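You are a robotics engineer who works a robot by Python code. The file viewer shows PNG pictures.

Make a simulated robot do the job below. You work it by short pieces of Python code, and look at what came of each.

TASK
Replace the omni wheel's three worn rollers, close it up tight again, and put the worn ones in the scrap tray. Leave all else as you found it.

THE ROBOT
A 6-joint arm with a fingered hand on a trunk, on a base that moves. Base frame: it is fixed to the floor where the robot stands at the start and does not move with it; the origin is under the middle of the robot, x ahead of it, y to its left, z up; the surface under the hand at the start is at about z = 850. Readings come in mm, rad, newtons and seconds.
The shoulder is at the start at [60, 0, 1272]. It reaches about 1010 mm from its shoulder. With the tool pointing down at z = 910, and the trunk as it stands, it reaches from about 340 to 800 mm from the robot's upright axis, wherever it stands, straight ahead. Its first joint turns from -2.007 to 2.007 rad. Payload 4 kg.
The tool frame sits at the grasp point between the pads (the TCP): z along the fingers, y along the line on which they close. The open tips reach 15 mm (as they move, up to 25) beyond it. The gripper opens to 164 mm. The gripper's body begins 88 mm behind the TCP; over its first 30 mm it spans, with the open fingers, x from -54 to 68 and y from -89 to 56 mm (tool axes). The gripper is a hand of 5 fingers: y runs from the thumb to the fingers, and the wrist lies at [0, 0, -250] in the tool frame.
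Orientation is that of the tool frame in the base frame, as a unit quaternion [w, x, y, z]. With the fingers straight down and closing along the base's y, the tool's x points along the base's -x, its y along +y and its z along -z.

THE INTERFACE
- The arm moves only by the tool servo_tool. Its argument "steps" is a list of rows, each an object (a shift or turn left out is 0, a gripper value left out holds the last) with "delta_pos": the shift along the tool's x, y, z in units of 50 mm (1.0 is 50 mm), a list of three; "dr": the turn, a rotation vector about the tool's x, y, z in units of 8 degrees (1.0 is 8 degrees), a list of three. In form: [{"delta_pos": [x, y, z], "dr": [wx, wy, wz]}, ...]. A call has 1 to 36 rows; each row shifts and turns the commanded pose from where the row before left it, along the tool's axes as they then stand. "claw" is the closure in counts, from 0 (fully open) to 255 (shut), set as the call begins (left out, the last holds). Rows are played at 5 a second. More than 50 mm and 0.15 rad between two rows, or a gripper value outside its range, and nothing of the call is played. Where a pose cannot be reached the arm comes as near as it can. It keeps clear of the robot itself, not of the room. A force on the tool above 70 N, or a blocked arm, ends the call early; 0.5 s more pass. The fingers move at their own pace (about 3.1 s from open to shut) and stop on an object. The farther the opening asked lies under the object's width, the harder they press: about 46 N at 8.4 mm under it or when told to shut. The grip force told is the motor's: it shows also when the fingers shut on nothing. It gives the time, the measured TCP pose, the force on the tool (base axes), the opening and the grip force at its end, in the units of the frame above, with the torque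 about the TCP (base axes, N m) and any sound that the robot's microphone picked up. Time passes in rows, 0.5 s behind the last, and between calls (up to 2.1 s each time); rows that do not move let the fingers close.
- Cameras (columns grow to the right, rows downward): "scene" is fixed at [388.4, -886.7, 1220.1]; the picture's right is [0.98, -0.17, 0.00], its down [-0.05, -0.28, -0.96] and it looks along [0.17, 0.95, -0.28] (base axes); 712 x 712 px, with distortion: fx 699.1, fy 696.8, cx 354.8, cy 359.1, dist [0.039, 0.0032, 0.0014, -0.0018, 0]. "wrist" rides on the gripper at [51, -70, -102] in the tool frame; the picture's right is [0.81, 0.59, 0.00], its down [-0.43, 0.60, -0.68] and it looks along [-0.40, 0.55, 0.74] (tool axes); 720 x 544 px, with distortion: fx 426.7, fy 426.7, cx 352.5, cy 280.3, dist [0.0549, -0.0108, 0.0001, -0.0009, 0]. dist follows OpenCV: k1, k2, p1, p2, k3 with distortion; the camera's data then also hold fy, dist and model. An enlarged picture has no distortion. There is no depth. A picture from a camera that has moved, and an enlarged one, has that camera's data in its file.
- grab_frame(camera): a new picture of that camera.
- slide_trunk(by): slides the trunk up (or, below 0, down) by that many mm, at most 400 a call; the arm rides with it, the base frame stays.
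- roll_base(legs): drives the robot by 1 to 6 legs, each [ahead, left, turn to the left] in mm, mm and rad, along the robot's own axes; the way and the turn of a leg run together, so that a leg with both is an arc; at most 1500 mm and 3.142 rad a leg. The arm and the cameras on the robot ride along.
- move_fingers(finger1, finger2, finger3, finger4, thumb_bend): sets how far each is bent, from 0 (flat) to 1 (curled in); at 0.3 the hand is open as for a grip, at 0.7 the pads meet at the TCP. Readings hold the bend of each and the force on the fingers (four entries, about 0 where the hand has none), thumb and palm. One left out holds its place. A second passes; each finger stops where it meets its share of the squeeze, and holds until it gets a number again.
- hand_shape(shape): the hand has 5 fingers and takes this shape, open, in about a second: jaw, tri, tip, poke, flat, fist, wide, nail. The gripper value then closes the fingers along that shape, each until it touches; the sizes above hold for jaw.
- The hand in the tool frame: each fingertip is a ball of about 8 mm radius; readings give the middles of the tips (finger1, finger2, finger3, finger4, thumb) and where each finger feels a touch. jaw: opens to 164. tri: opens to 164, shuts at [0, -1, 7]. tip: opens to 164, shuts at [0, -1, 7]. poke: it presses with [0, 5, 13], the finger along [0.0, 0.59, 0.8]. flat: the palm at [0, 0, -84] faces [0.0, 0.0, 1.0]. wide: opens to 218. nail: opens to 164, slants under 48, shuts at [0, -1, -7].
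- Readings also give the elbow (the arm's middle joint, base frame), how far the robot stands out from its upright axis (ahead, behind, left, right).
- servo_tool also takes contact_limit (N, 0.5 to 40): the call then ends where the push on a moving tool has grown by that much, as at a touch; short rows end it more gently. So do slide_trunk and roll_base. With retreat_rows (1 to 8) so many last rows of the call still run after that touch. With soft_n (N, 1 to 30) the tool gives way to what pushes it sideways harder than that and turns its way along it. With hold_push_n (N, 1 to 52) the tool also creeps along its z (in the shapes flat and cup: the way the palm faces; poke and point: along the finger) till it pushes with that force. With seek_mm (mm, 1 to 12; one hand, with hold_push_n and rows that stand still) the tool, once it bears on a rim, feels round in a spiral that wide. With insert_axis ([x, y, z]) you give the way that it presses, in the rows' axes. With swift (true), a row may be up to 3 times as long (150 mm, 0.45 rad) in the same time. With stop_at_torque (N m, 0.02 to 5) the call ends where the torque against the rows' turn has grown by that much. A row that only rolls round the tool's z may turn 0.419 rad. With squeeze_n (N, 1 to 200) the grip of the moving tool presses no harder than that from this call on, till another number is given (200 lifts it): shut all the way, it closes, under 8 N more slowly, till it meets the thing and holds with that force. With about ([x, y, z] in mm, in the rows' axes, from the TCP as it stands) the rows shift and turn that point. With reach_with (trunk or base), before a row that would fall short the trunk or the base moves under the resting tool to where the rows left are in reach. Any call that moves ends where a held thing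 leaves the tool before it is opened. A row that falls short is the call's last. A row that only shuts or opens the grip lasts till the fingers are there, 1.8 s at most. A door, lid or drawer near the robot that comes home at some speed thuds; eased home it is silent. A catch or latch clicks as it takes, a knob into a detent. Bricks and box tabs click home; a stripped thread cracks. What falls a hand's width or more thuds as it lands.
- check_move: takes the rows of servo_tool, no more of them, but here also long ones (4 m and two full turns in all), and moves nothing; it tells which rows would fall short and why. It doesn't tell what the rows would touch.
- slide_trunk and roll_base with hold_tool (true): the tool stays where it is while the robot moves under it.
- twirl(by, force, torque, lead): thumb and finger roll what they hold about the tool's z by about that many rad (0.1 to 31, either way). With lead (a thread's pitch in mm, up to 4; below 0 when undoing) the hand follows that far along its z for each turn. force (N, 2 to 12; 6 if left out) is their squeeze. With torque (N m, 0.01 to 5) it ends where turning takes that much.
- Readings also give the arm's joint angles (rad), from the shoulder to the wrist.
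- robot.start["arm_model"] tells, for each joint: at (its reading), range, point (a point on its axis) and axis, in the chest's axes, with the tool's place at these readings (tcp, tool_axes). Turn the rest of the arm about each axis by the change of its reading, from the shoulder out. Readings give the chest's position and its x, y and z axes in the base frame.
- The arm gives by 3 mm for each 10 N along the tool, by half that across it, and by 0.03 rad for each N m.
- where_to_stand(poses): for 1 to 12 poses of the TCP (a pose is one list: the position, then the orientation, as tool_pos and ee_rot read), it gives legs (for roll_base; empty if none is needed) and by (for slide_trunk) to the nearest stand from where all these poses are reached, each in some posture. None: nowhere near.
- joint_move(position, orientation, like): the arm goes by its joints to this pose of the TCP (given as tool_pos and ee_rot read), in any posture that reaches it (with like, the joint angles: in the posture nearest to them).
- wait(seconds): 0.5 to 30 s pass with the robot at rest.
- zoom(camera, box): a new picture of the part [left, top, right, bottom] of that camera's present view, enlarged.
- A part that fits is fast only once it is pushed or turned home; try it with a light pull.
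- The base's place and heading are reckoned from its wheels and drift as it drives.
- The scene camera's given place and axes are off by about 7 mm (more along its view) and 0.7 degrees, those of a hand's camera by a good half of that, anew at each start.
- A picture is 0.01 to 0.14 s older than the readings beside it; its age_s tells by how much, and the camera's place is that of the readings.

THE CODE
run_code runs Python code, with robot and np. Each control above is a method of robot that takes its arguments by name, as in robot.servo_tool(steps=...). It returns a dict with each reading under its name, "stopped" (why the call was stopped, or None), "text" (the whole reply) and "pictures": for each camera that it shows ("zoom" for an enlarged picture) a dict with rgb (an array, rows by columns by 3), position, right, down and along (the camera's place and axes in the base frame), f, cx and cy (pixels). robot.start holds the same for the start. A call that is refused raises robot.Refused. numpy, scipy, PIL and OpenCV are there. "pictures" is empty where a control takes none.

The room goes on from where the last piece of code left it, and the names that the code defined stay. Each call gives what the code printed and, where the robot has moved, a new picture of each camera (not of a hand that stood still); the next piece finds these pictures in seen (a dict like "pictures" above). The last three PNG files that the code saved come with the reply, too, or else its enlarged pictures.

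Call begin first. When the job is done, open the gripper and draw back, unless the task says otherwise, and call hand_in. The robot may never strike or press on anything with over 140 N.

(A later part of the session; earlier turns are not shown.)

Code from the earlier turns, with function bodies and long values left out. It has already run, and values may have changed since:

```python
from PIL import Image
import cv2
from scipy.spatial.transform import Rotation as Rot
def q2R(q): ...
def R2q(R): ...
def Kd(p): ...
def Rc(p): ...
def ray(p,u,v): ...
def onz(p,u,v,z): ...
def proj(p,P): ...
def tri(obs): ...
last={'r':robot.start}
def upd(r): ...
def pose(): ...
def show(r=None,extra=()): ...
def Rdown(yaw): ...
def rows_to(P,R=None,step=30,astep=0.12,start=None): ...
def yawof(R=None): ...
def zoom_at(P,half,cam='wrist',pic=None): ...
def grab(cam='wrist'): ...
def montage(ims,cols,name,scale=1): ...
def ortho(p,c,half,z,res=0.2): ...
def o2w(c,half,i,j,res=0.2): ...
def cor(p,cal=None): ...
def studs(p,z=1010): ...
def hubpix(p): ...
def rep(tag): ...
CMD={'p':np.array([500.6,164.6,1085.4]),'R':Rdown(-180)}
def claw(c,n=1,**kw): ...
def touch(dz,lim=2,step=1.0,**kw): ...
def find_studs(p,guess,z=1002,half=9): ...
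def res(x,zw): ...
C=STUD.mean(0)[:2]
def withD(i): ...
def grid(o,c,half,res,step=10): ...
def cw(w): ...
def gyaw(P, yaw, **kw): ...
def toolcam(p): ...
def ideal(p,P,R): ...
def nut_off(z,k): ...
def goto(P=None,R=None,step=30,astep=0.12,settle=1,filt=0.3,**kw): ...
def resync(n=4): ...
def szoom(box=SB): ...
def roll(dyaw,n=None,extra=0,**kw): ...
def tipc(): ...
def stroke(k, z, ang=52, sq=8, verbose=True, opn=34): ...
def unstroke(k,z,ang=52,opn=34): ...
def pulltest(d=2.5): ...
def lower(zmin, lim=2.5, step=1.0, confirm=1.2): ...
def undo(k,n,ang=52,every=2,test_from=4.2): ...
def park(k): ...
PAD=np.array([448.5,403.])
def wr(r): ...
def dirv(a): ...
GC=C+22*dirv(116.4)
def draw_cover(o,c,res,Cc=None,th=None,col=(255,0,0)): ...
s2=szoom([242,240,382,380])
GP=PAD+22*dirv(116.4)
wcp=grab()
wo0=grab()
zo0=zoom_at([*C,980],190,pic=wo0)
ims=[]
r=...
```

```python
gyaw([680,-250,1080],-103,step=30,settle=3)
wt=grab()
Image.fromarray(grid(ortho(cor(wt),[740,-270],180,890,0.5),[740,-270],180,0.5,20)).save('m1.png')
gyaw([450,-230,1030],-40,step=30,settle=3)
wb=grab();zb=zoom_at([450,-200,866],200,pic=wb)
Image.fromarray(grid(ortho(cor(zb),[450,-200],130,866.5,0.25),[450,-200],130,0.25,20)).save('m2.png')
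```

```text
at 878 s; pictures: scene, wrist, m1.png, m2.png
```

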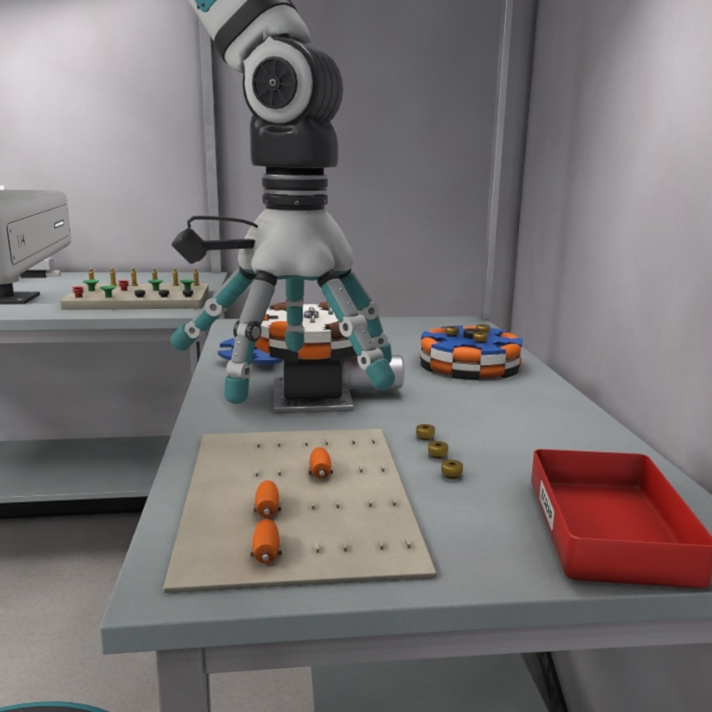

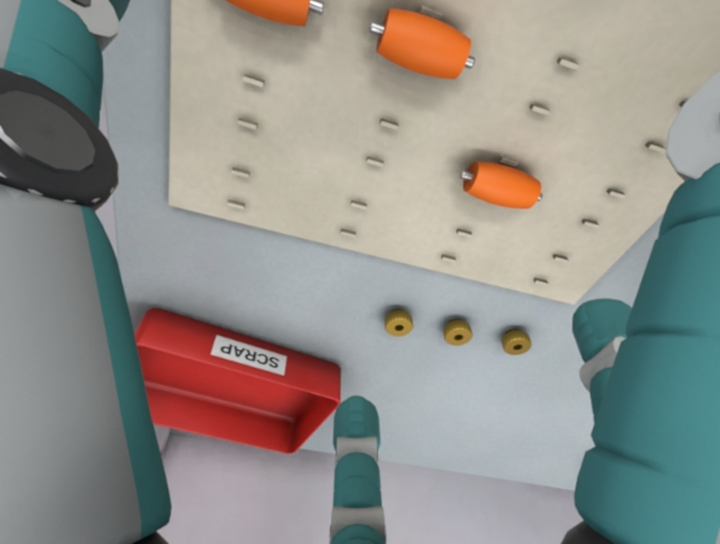

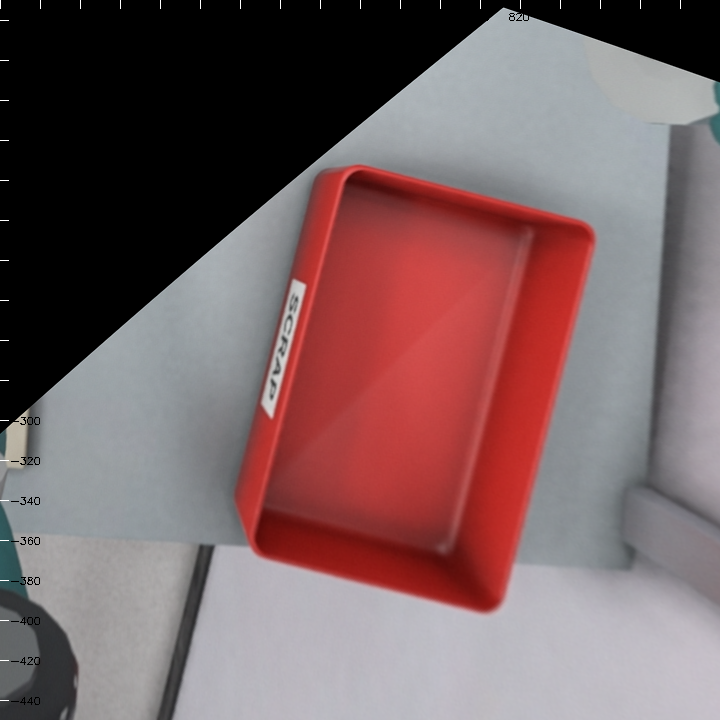

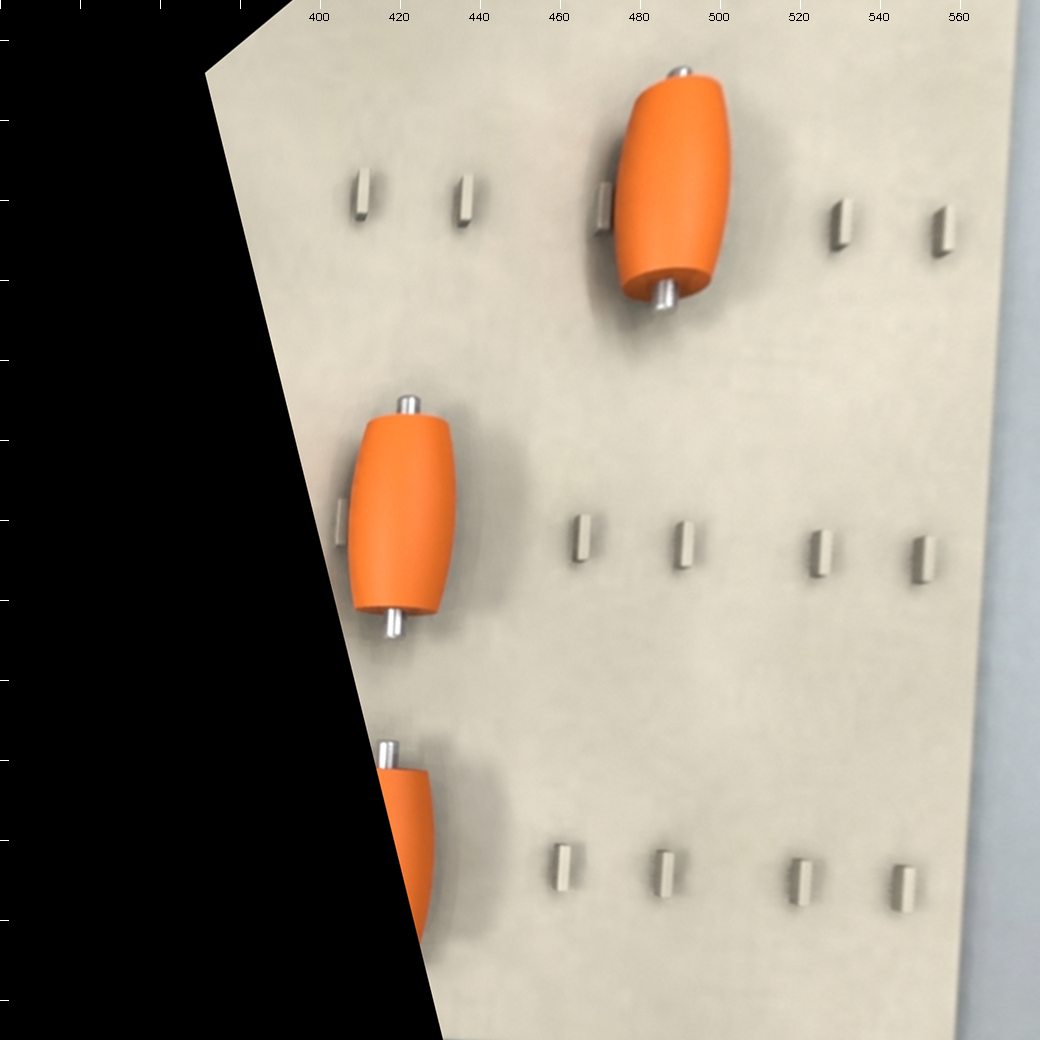

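```python
def Rt(yaw,al): return Rdown(yaw)@Rot.from_euler('x',al,degrees=True).as_matrix()
def chk(P,R):
    rows=rows_to(P,R,step=200,astep=0.8,start=(CMD['p'],CMD['R']))
    r=robot.check_move(steps=rows);print(P,r['text'])
print(tri([(cor(wt),*proj(cor(wt),[*o2w([740,-270],180,352,170,0.5),890])[0]),(cor(wb),339,402)]))
for al in [0,-8,-15]:
    chk([765,-282,872],Rt(-104,al))
    chk([765,-282,960],Rt(-104,al))
for th in [56.4,116.4,-63.6]:
    chk([*(C+82*dirv(th)),986],Rt(th-90,12))
chk([420,-200,874],Rdown(-93.6));chk([414,-283,874],Rdown(-93.6))
```

```text
(array([ 734.638, -175.191,  893.915]), [0.22835841749623298, 0.2283584174962976])
[765, -282, 872] would fall short: row 2 (row 2: the arm is stretched; short by 13.0 mm and 0.035 rad; the last pose is in reach with the trunk moved by -100.0 mm; with reach_with the robot looks for a place from which the rows are in reach)
fingertips at the last pose, as now bent (base frame): [[757.0, -163.0, 882.0], [849.0, -248.0, 865.0], [823.0, -351.0, 865.0], [703.0, -382.0, 881.0], [678.0, -260.0, 864.0]]
[765, -282, 960] every row is in reach
fingertips at the last pose, as now bent (base frame): [[757.0, -163.0, 970.0], [849.0, -248.0, 953.0], [823.0, -351.0, 953.0], [703.0, -383.0, 969.0], [678.0, -260.0, 952.0]]
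[765, -282, 872] every row is in reach
fingertips at the last pose, as now bent (base frame): [[756.0, -163.0, 877.0], [849.0, -248.0, 875.0], [823.0, -351.0, 875.0], [702.0, -382.0, 876.0], [680.0, -260.0, 852.0]]
[765, -282, 960] every row is in reach
fingertips at the last pose, as now bent (base frame): [[756.0, -163.0, 965.0], [849.0, -248.0, 963.0], [823.0, -351.0, 963.0], [702.0, -382.0, 964.0], [680.0, -260.0, 939.0]]
[765, -282, 872] every row is in reach
fingertips at the last pose, as now bent (base frame): [[755.0, -162.0, 872.0], [848.0, -248.0, 884.0], [822.0, -350.0, 884.0], [701.0, -382.0, 871.0], [683.0, -261.0, 841.0]]
[765, -282, 960] every row is in reach
fingertips at the last pose, as now bent (base frame): [[755.0, -163.0, 960.0], [848.0, -248.0, 972.0], [822.0, -351.0, 972.0], [702.0, -382.0, 959.0], [683.0, -261.0, 929.0]]
[np.float64(555.1068166967632), np.float64(241.44613106690278), 986] every row is in reach
fingertips at the last pose, as now bent (base frame): [[443.0, 276.0, 1004.0], [551.0, 330.0, 965.0], [639.0, 271.0, 965.0], [632.0, 152.0, 1003.0], [506.0, 168.0, 997.0]]
[np.float64(473.26862496564496), np.float64(246.59495366830646), 986] every row is in reach
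fingertips at the last pose, as now bent (base frame): [[388.0, 167.0, 1004.0], [395.0, 287.0, 965.0], [490.0, 334.0, 965.0], [590.0, 268.0, 1003.0], [514.0, 167.0, 997.0]]
[np.float64(546.1887943519731), np.float64(99.69822498904277), 986] every row is in reach
fingertips at the last pose, as now bent (base frame): [[633.0, 181.0, 1004.0], [625.0, 61.0, 964.0], [530.0, 14.0, 964.0], [431.0, 80.0, 1003.0], [507.0, 180.0, 997.0]]
[420, -200, 874] every row is in reach
fingertips at the last pose, as now bent (base frame): [[391.0, -84.0, 884.0], [497.0, -151.0, 867.0], [490.0, -257.0, 867.0], [377.0, -310.0, 883.0], [330.0, -193.0, 866.0]]
[414, -283, 874] every row is in reach
fingertips at the last pose, as now bent (base frame): [[385.0, -167.0, 884.0], [490.0, -234.0, 867.0], [484.0, -340.0, 867.0], [371.0, -393.0, 883.0], [324.0, -276.0, 866.0]]
at 878 s; pictures: scene, wrist
```

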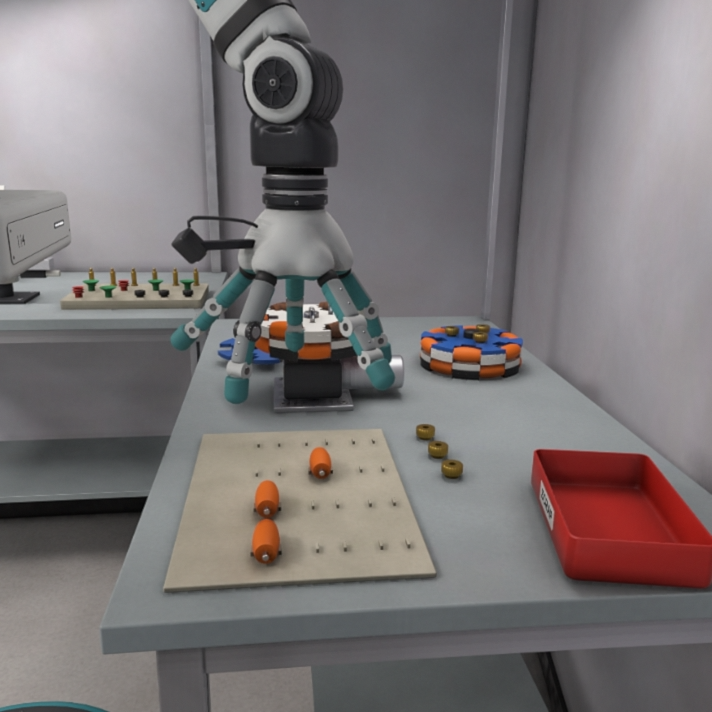

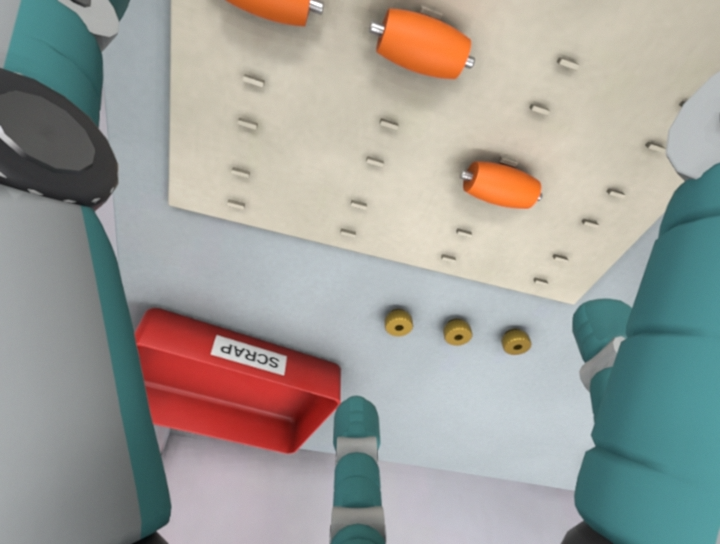

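```python
CMD['al']=0
def gp(P,yaw=None,al=None,**kw):
    y0=CMD['yaw'];a0=CMD['al'];yaw=y0 if yaw is None else yaw;al=a0 if al is None else al
    P=np.array(P,float);p0=CMD['p'].copy()
    if yaw==y0 and al==a0 and np.allclose(CMD['R'],Rt(yaw,al),atol=1e-6): return goto(P,**kw)
    n=int(np.ceil(abs(yaw-y0)/120)) or 1
    for i in range(1,n+1):
        r=goto(p0+(P-p0)*i/n,Rt(y0+(yaw-y0)*i/n,a0+(al-a0)*i/n),**(kw if i==n else dict(kw,settle=0)))
        if r['stopped']: return r
    CMD['yaw']=yaw;CMD['al']=al
    return r
ZR=977.
def seat(th): return np.r_[C+80*dirv(th),ZR]
G0=np.array([0,-2,9.])
def tcp_for(P,yaw,al,G=G0): return np.array(P)-Rt(yaw,al)@G
th=-63.6;AL=12
T=tcp_for(seat(th),th-90,AL);print(T)
gp([480,-100,1080],-100,0,claw=cw(33))
gp(T+[0,0,70],th-90,AL,step=20,settle=2)
gp(T+[0,0,25],step=10,settle=3);show(extra=['fingertips'])
def seat_view(th,z=980,half=50,res=0.125,tips=True,pic=None,useideal=True):
    S=seat(th)
    p=pic or zoom_at(S,140)
    q=ideal(p,CMD['p'],CMD['R']) if useideal else cor(p)
    o=ortho(q,S,half,z,res);n=o.shape[0]
    e=dirv(th);t=dirv(th+90)
    def px(P): return np.array([(P[0]-S[0])/res+n/2-.5,(S[1]-P[1])/res+n/2-.5])
    pts=[C+r_*e+l*t for r_,l in [(88.3,-24),(83.3,-24),(83.3,-31.2),(76.7,-31.2),(76.7,-24),(65.5,-24),(65.5,-13),(51,-13),(51,13),(65.5,13),(65.5,24),(76.7,24),(76.7,31.2),(83.3,31.2),(83.3,24),(88.3,24)]]
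    cv2.polylines(o,[np.round(np.array([px(p_) for p_ in pts])*16).astype(np.int32)],False,(0,255,0),1,cv2.LINE_AA,4)
    if tips:
        for f in np.array(last['r']['fingertips'])[[1,2,4]]:
            P=CMD['p']+CMD['R']@f;cv2.circle(o,tuple(int(x) for x in px(P)),int(8.5/res),(255,255,0),1)
    # turn so that outward is up
    M=cv2.getRotationMatrix2D((n/2-.5,n/2-.5),90-th,1)
    return cv2.warpAffine(o,M,(n,n),flags=cv2.INTER_CUBIC),p
o,p=seat_view(th);Image.fromarray(o).save('m2.png')
s1=szoom([272,260,392,380]);Image.fromarray(s1['rgb']).save('m1.png')
```

```text
[547.001  98.061 985.388]
t 885.8 pos [546.6, 98.6, 1012.3] q [-0.102, 0.968, 0.227, -0.026] F [0.2, -0.2, -0.4] M [-0.01, 0.03, -0.01] w 32.7 gf 0.0 stopped None
   fingertips [[113.5, -36.5, -11.5], [13.5, 19.2, 5.7], [-14.2, 19.8, 6.5], [-113.8, -36.8, -10.3], [-0.8, -24.9, 7.5]]
at 886 s; pictures: scene, wrist, m2.png, m1.png
```

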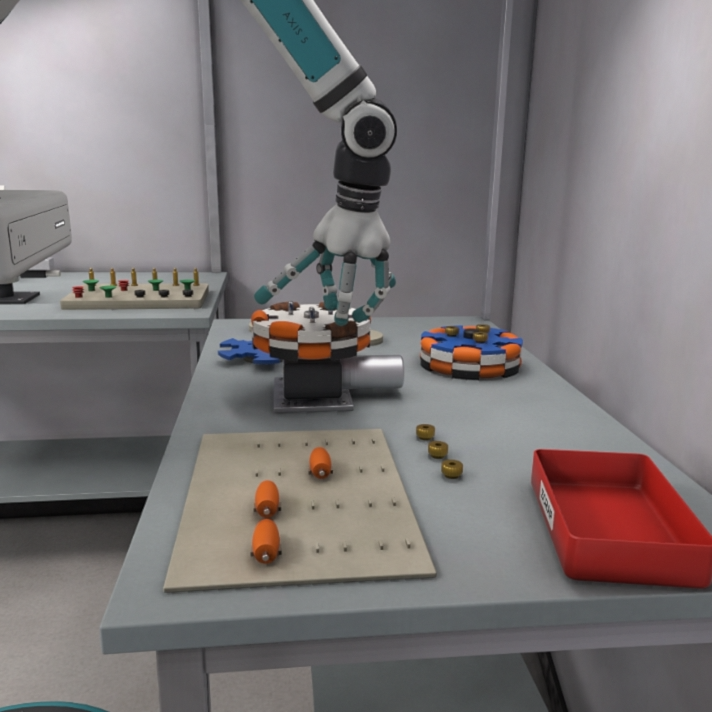

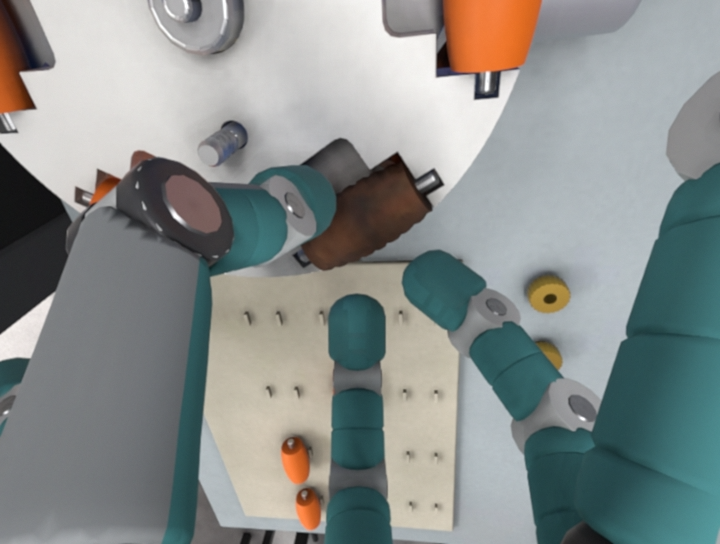

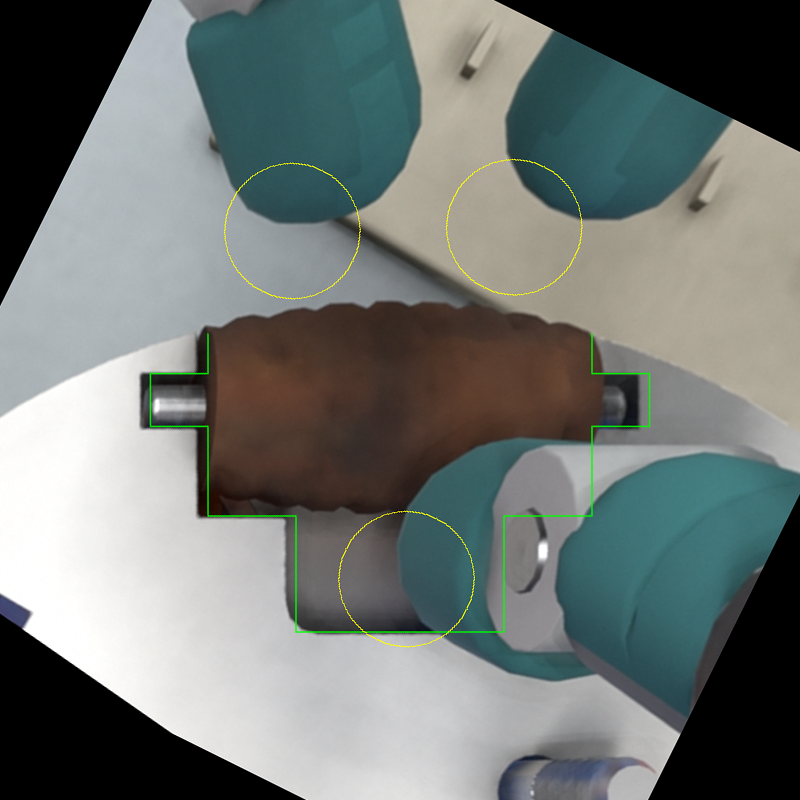

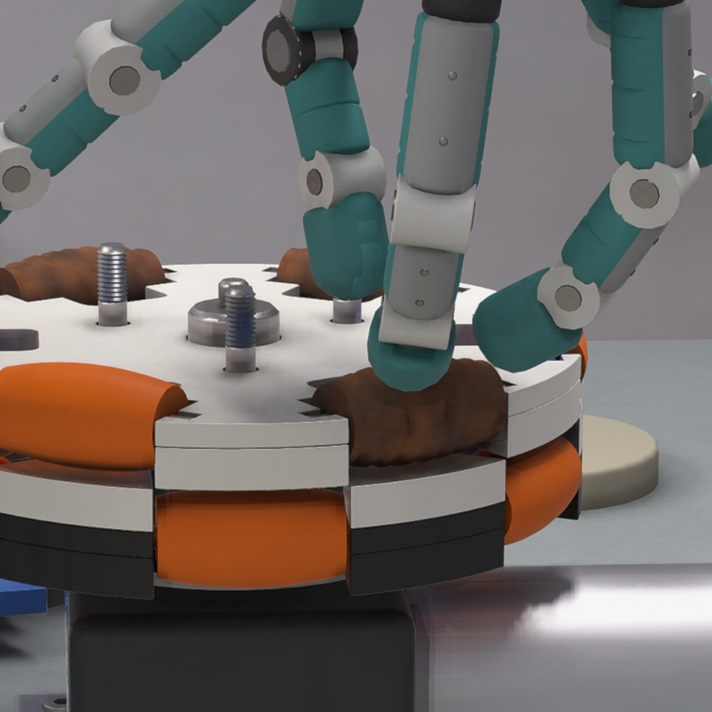

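```python
def v3(a): return np.r_[dirv(a),0]
CMD['p']=CMD['p']-1.1*v3(th+90)
T1=T+1.0*v3(th)
gp(T1+[0,0,12],step=5,filt=0)
r=gp(T1,step=1.5,settle=2,contact_limit=3,filt=0);show(extra=['fingertips','finger forces','touch'])
sa=szoom([272,260,392,380])
r=claw(255,6,squeeze_n=6);show(extra=['fingertips','finger forces','touch'])
sb=szoom([272,260,392,380])
montage([sa['rgb'],sb['rgb']],2,'m1.png')
```

```text
t 889.1 pos [549.0, 96.9, 985.9] q [-0.102, 0.968, 0.227, -0.026] F [0.8, -0.1, -1.0] M [0.0, -0.01, -0.04] w 32.7 gf 0.1 stopped None
   fingertips [[113.5, -36.5, -11.5], [13.5, 19.2, 5.7], [-14.2, 19.8, 6.5], [-113.8, -36.8, -10.3], [-0.8, -24.9, 7.5]]
   finger forces [0.1, 0.0, 0.1, 0.0, 0.0, 0.0]
   touch None
t 891.0 pos [548.8, 97.3, 986.1] q [-0.102, 0.968, 0.227, -0.026] F [-0.8, 1.4, 0.1] M [0.02, 0.0, 0.0] w 21.6 gf 6.4 stopped None
   fingertips [[99.8, -32.7, -0.1], [12.3, 15.7, 6.7], [-11.2, 16.0, 7.2], [-99.8, -32.1, -0.2], [0.4, -19.9, 7.1]]
   finger forces [0.0, 2.7, 3.4, 0.1, 7.6, 0.0]
   touch [None, [10.1, 9.5, 8.3], [-10.2, 9.2, 8.6], None, [-0.8, -13.5, 7.5]]
at 891 s; pictures: scene, wrist, m1.png
```

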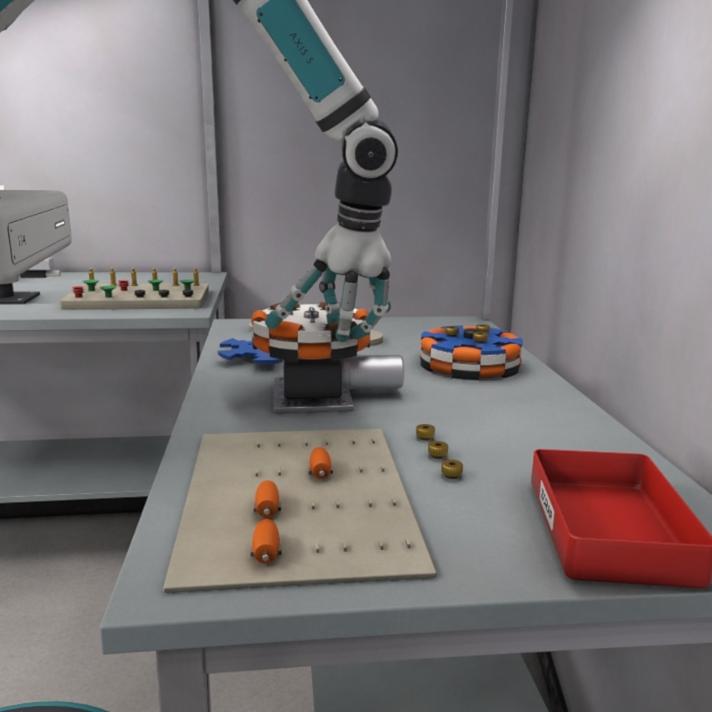

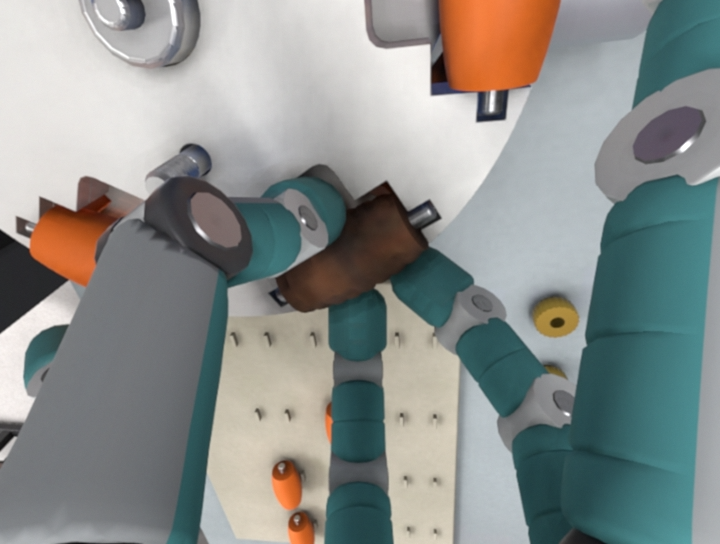

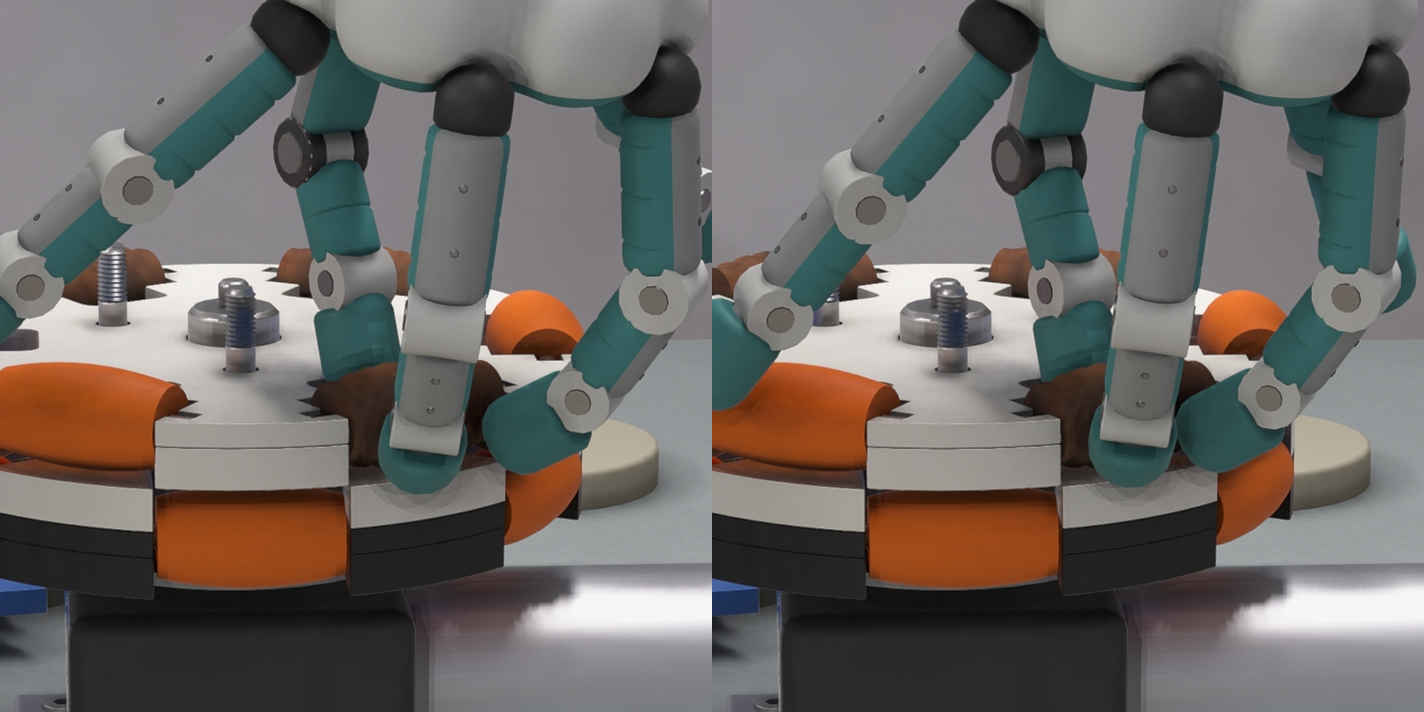

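```python
REF={}
REF[th]=dict(w=grab(),z=zoom_at(seat(th),110),p=CMD['p'].copy())
r=gp(CMD['p']+[0,0,16],step=2,settle=2,contact_limit=4,filt=0);show(extra=['finger forces','touch'])
assert not r['stopped']
r=gp(CMD['p']+[0,0,30],step=6,settle=2);show(extra=['finger forces','touch'])
o,p=seat_view(th,tips=False);Image.fromarray(o).save('m2.png')
s1=szoom([272,250,392,370]);Image.fromarray(s1['rgb']).save('m1.png')
```

```text
t 893.2 pos [548.6, 99.0, 1000.9] q [-0.102, 0.968, 0.227, -0.026] F [-0.5, 0.7, -0.8] M [-0.01, 0.02, -0.02] w 23.2 gf 5.7 stopped None
   finger forces [0.0, 3.6, 3.8, 0.0, 7.2, 0.0]
   touch [None, [10.3, 10.3, 7.5], [-11.6, 11.3, 9.0], None, [0.1, -13.9, 6.8]]
t 894.7 pos [548.8, 98.1, 1033.0] q [-0.102, 0.968, 0.227, -0.026] F [0.4, -1.2, 0.2] M [-0.06, -0.01, -0.02] w 23.2 gf 5.6 stopped None
   finger forces [0.0, 3.6, 3.7, 0.0, 7.2, 0.1]
   touch [None, [9.8, 9.5, 7.9], [-11.1, 10.9, 8.8], None, [-0.3, -13.3, 7.2]]
at 895 s; pictures: scene, wrist, m2.png, m1.png
```

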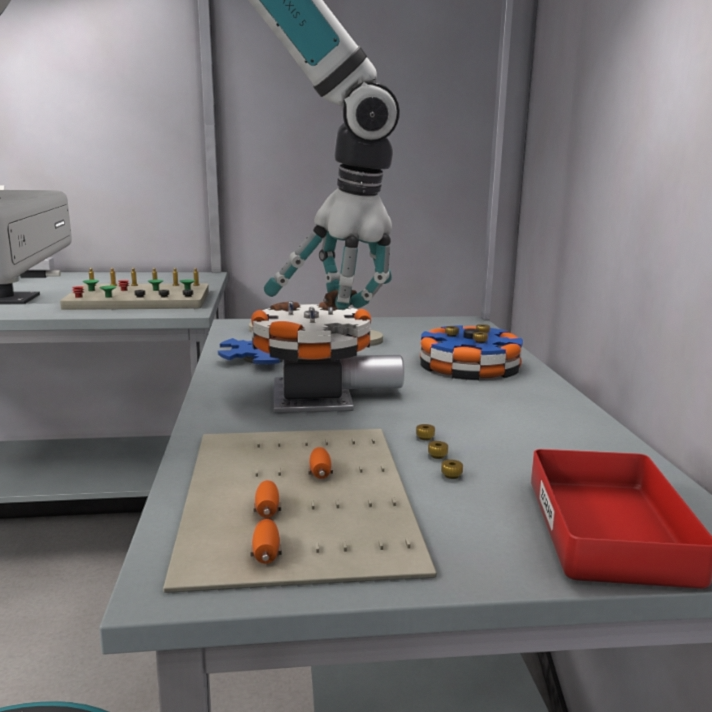

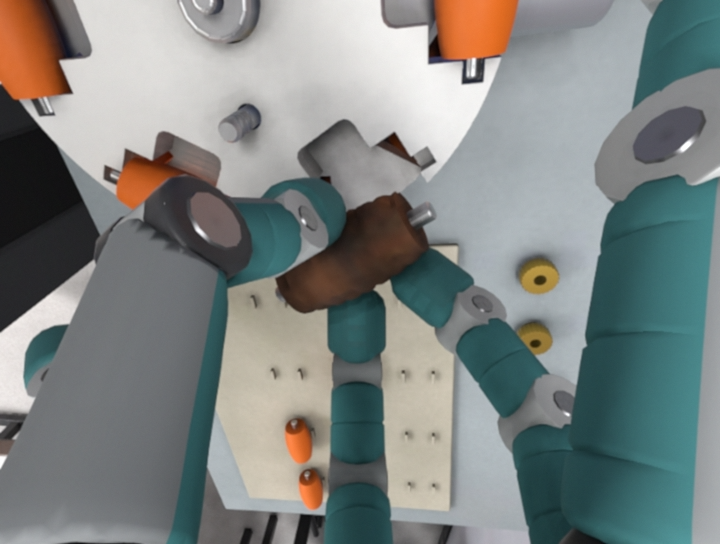

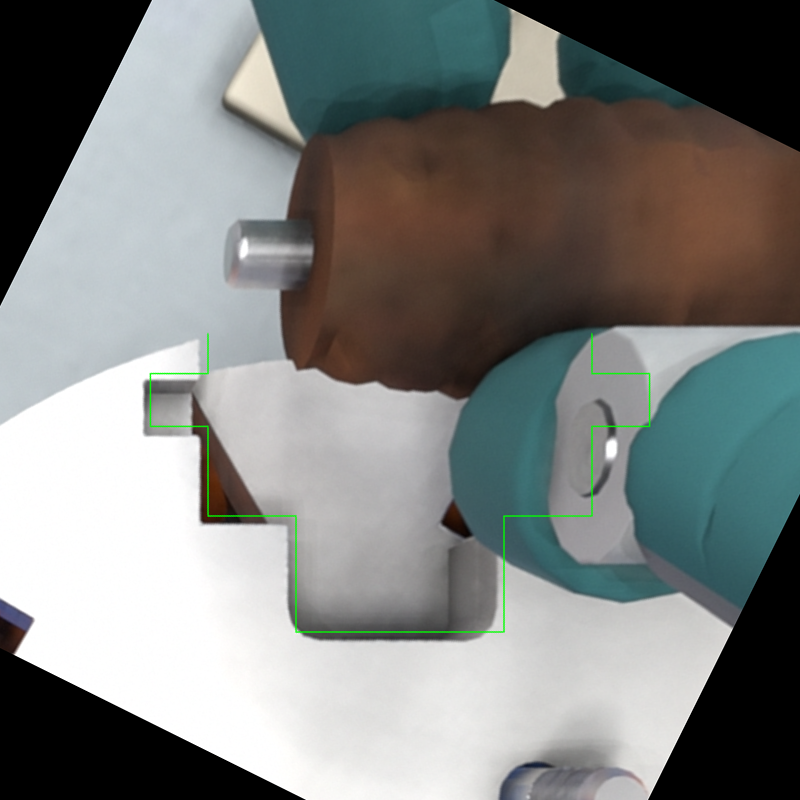

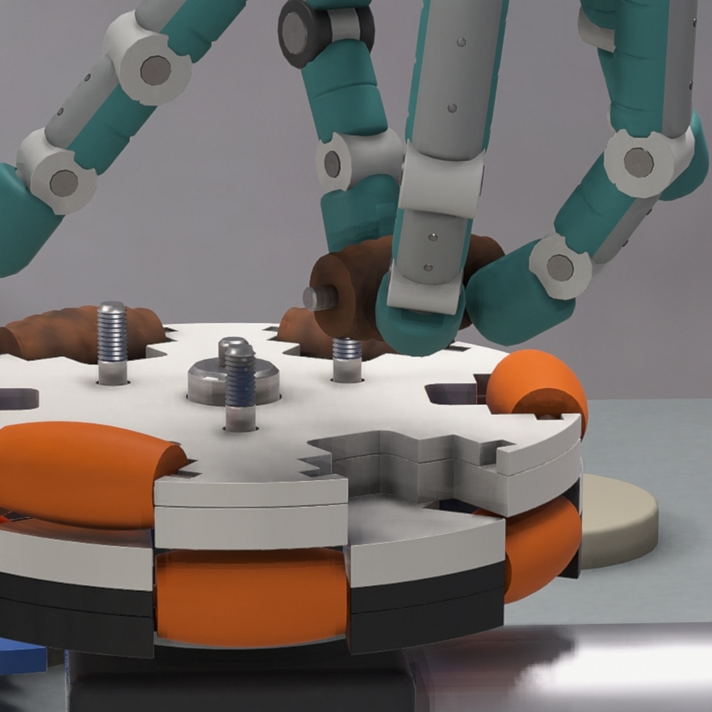

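```python
TRAY=np.array([770.,-283])
TY=-104;TA=-9
def to_tray(off=(0,0)):
    gp([*CMD['p'][:2],1065],step=10)
    P=TRAY+off[0]*dirv(TY+180)+off[1]*dirv(TY+90)
    gp([*P,1040],TY,TA,step=20,astep=0.09)
    r=gp([*P,935],step=15,settle=2);show(extra=['finger forces'])
    return P
P=to_tray((14,0))
r=upd(robot.move_fingers(finger1=0.46,finger4=0.46));show(extra=['finger forces','fingertips','bend'])
r=upd(robot.wait(seconds=0.5));show(extra=['finger forces','fingertips','bend'])
s1=zoom_at([*TRAY,900],110,cam='scene');Image.fromarray(s1['rgb']).save('m1.png')
```

```text
t 904.2 pos [773.3, -267.8, 935.1] q [0.06, 0.786, 0.614, 0.049] F [-0.1, 0.6, 0.1] M [-0.03, 0.0, -0.01] w 22.2 gf 5.7 stopped None
   finger forces [0.0, 2.9, 3.4, 0.0, 6.7, 0.0]
t 905.2 pos [773.3, -267.8, 935.2] q [0.06, 0.786, 0.614, 0.049] F [-0.2, 0.0, 0.4] M [-0.02, 0.0, 0.02] w 78.9 gf 6.5 stopped None
   finger forces [0.0, 2.7, 3.6, 0.0, 6.5, 0.0]
   fingertips [[93.3, -30.2, 4.2], [12.2, 16.2, 6.7], [-12.0, 16.0, 6.9], [-94.0, -30.0, 3.9], [0.4, -19.9, 7.1]]
   bend [0.22, 0.64, 0.64, 0.22, 0.65]
t 905.7 pos [773.3, -267.8, 935.2] q [0.06, 0.786, 0.614, 0.049] F [-0.2, -0.3, 0.2] M [0.0, 0.01, -0.01] w 80.6 gf 6.4 stopped None
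   finger forces [0.0, 2.8, 3.6, 0.0, 6.6, 0.1]
   fingertips [[94.7, -31.3, 3.3], [12.2, 16.2, 6.7], [-12.0, 16.0, 6.9], [-94.3, -29.7, 2.9], [0.4, -19.9, 7.1]]
   bend [0.21, 0.64, 0.64, 0.22, 0.65]
at 906 s; pictures: scene, wrist, m1.png
```

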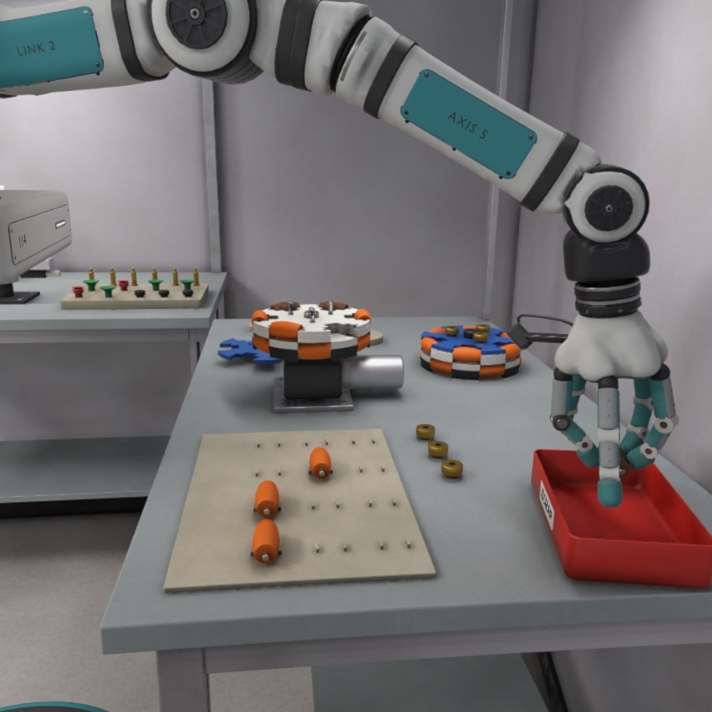

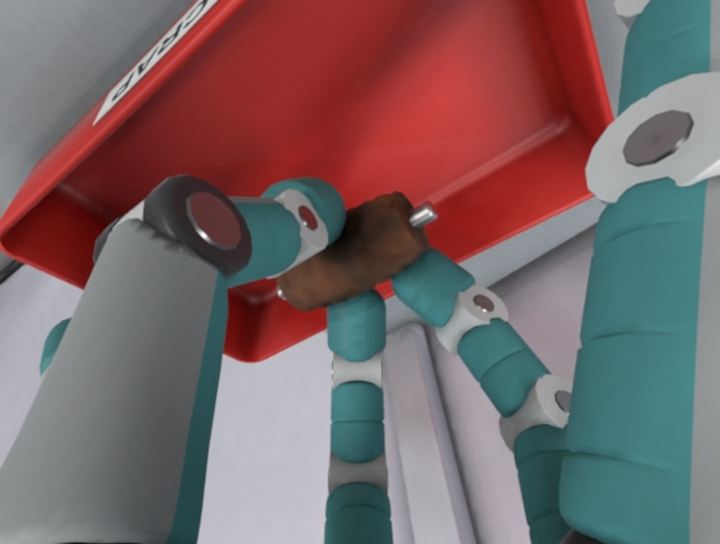

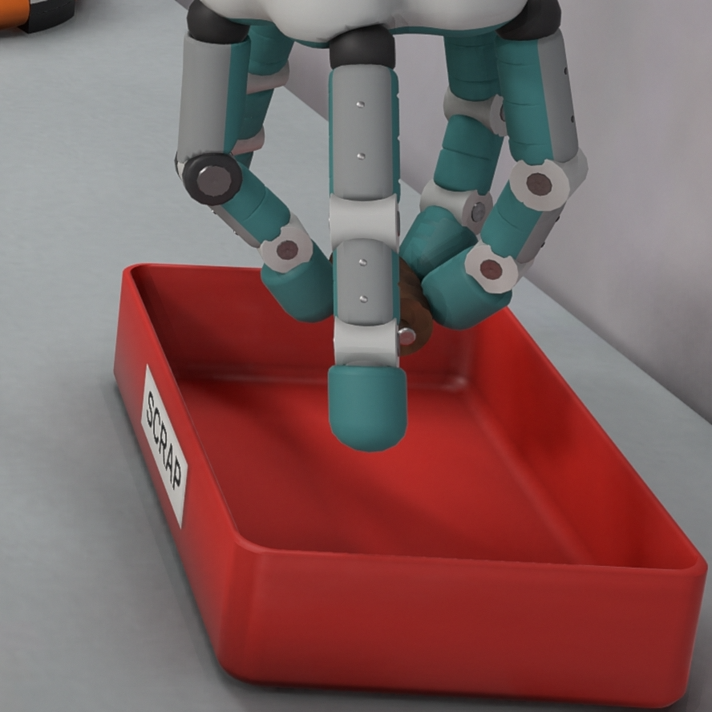

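```python
for i in range(2):
    r=upd(robot.move_fingers(finger1=0.46,finger4=0.46));show(extra=['finger forces','fingertips','bend'])
print(r['text'])
```

```text
t 906.7 pos [773.3, -267.8, 935.2] q [0.06, 0.786, 0.614, 0.049] F [0.3, 0.3, 0.2] M [0.02, -0.03, -0.01] w 75.4 gf 6.1 stopped None
   finger forces [0.0, 2.8, 3.1, 0.1, 6.2, 0.0]
   fingertips [[89.8, -28.4, 6.5], [12.2, 16.2, 6.7], [-12.0, 16.0, 6.9], [-86.1, -28.4, 7.0], [0.4, -19.9, 7.1]]
   bend [0.26, 0.64, 0.64, 0.3, 0.65]
t 907.6 pos [773.3, -267.8, 935.2] q [0.06, 0.786, 0.614, 0.049] F [0.3, -0.3, 0.5] M [-0.03, -0.02, 0.03] w 68.2 gf 5.8 stopped None
   finger forces [0.0, 2.9, 3.1, 0.0, 6.2, 0.1]
   fingertips [[83.2, -27.2, 8.3], [12.2, 16.2, 6.7], [-12.0, 16.0, 6.9], [-79.4, -26.1, 9.2], [0.4, -19.9, 7.1]]
   bend [0.31, 0.64, 0.64, 0.32, 0.65]
time: 907.6
tool_pos: [773.3, -267.8, 935.2]
ee_rot: [0.06, 0.786, 0.614, 0.049]
contact_force: [0.3, -0.3, 0.5]
mean force: [0.32, -0.1, -0.22]
moment: [-0.03, -0.02, 0.03]
gripper_width: 68.2
grip_force: 5.8
shape: fingers
bend: [0.31, 0.64, 0.64, 0.32, 0.65]
finger forces: [0.0, 2.9, 3.1, 0.0, 6.2, 0.1]
fingertips: [[83.2, -27.2, 8.3], [12.2, 16.2, 6.7], [-12.0, 16.0, 6.9], [-79.4, -26.1, 9.2], [0.4, -19.9, 7.1]]
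touch: [-, [11.4, 10.4, 7.5], [-11.0, 11.5, 8.6], -, [-0.5, -13.8, 7.0]]
joint angles: [0.368, 1.26, 0.0, 0.808, 0.028, 0.916, -0.14]
elbow: [384.1, -123.1, 1341.5]
trunk travel left (down, up): [-800.0, 190.0]
robot x, y, heading: [1.4, 0.7, -0.003]
stands out: [830.0, 308.0, 308.0, 353.0]
chest position: [2.3, -0.0, 1272.6]
chest axes: [[1.0, 0.0, -0.0024], [0.0, 1.0, 0.0002], [0.0024, -0.0002, 1.0]]
at 908 s; pictures: scene, wrist
```

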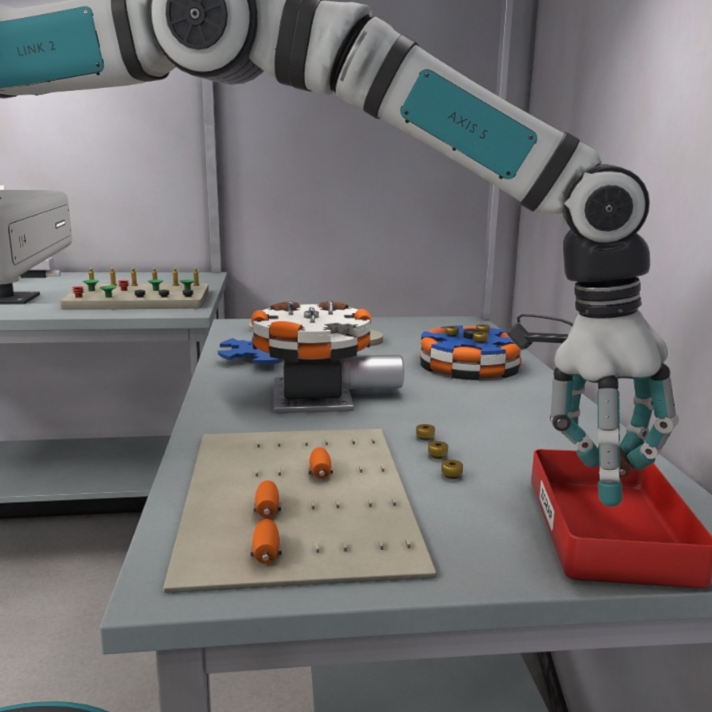

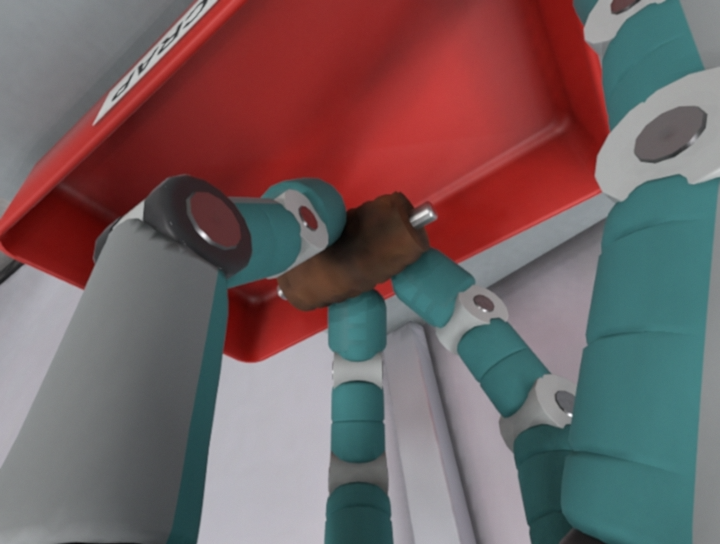

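```python
def tuck(xmax=62,n=14):
    for i in range(n):
        r=upd(robot.move_fingers(finger1=0.46,finger4=0.46));f=np.array(r['fingertips'])
        if max(abs(f[0,0]),abs(f[3,0]))<xmax: break
    print(i);show(extra=['finger forces','fingertips','bend'])
tuck()
r=gp([*P,890],step=4,contact_limit=3,filt=0);show()
r=lower(872,lim=2.5,step=1.5);show(extra=['finger forces','fingertips','touch'])
s1=zoom_at([*TRAY,900],110,cam='scene');Image.fromarray(s1['rgb']).save('m1.png')
```

```text
13
t 920.2 pos [773.3, -267.8, 935.2] q [0.06, 0.786, 0.614, 0.049] F [0.4, -0.6, -0.4] M [-0.02, 0.03, 0.01] w 51.2 gf 6.5 stopped None
   finger forces [0.0, 3.1, 3.3, 0.0, 6.8, 0.0]
   fingertips [[65.9, -22.1, 11.1], [12.2, 16.2, 6.7], [-12.3, 16.1, 7.3], [-62.7, -21.4, 8.7], [0.2, -19.8, 7.1]]
   bend [0.4, 0.64, 0.64, 0.41, 0.64]
t 923.1 pos [773.2, -268.6, 889.4] q [0.06, 0.786, 0.614, 0.049] F [-0.3, 0.0, -0.6] M [0.01, -0.03, -0.05] w 51.2 gf 6.5 stopped None
STOPPED stopped in row 11: the force on the tool changed by as much as was asked; the commanded pose now lies on the row's line, as far along as the tool got
t 926.3 pos [772.6, -269.6, 877.7] q [0.061, 0.786, 0.613, 0.05] F [-0.1, 0.1, 1.5] M [-0.02, -0.03, -0.02] w 51.2 gf 7.6 stopped None
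   finger forces [0.0, 3.5, 4.1, 0.0, 7.0, 0.0]
   fingertips [[65.9, -22.1, 11.1], [12.2, 16.2, 6.7], [-10.9, 17.3, 7.4], [-62.7, -21.4, 8.7], [0.1, -19.0, 6.1]]
   touch [None, [10.2, 10.6, 8.0], [-10.3, 11.0, 9.2], None, [-0.5, -14.4, 6.8]]
at 926 s; pictures: scene, wrist, m1.png
```

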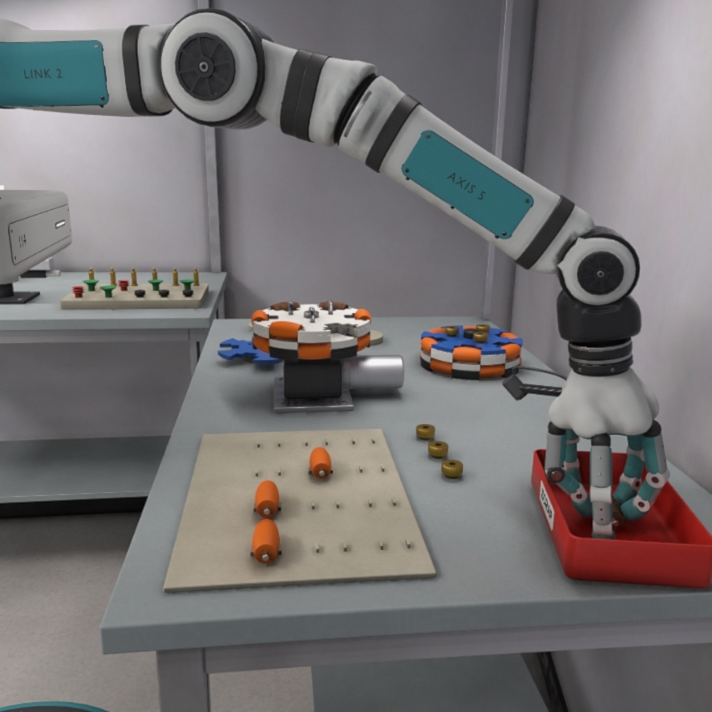

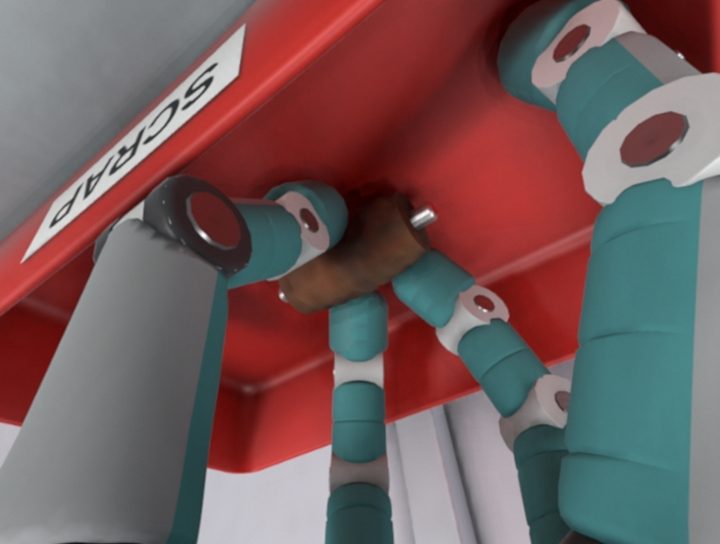

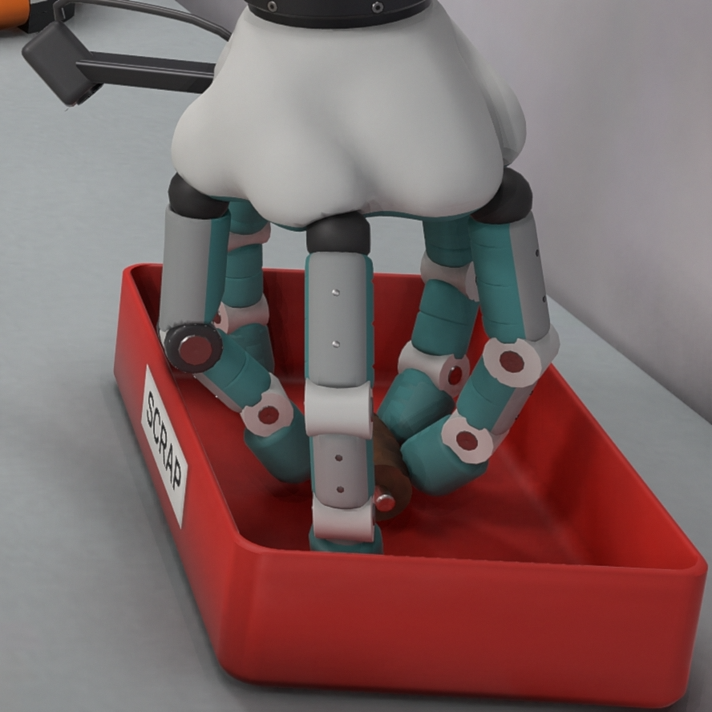

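```python
def tray_release():
    for i in range(3):
        r=upd(robot.move_fingers(finger2=0.58,finger3=0.58,thumb_bend=0.62))
        if r['bend'][1]<0.6 and r['bend'][2]<0.6: break
    show(extra=['finger forces','fingertips','bend'])
    r=gp(CMD['p']+[0,0,60],step=5,contact_limit=4,filt=0);show()
    assert not r['stopped']
    r=gp(CMD['p']+[0,0,50],step=20,settle=2)
    w=grab()
    upd(robot.hand_shape(shape='tip'))
    return w
w=tray_release();Image.fromarray(w['rgb']).save('m1.png')
def approach(th):
    T=tcp_for(seat(th),th-90,AL)
    gp([*CMD['p'][:2],1075],step=25,claw=cw(33))
    gp(T+[0,0,80],th-90,AL,step=25,settle=2)
    gp(T+[0,0,25],step=10,settle=3);show(extra=['fingertips'])
    o,p=seat_view(th);Image.fromarray(o).save('m2.png')
    return T
th=56.4;T=approach(th)
```

```text
t 928.9 pos [773.8, -268.0, 875.0] q [0.06, 0.786, 0.614, 0.049] F [0.4, 0.0, 0.2] M [0.01, 0.01, 0.01] w 50.1 gf 0.1 stopped None
   finger forces [0.1, 0.1, 0.0, 0.0, 0.1, 0.1]
   fingertips [[65.0, -20.7, 10.4], [19.1, 27.5, 7.0], [-18.7, 26.9, 7.2], [-61.8, -20.0, 8.5], [-0.3, -23.4, 5.4]]
   bend [0.4, 0.58, 0.57, 0.42, 0.62]
t 931.7 pos [774.3, -268.9, 935.9] q [0.06, 0.786, 0.614, 0.049] F [-0.1, -1.0, 0.2] M [0.0, -0.05, 0.02] w 50.1 gf 0.1 stopped None
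t 943.2 pos [555.3, 242.6, 1010.1] q [-0.031, 0.288, 0.952, -0.099] F [0.9, -0.4, -0.1] M [0.01, 0.0, 0.0] w 31.9 gf 0.0 stopped None
   fingertips [[109.5, -35.1, -6.3], [14.1, 18.9, 6.7], [-14.1, 19.1, 6.7], [-113.4, -36.5, -11.4], [0.2, -24.5, 6.1]]
at 943 s; pictures: scene, wrist, m1.png, m2.png
```

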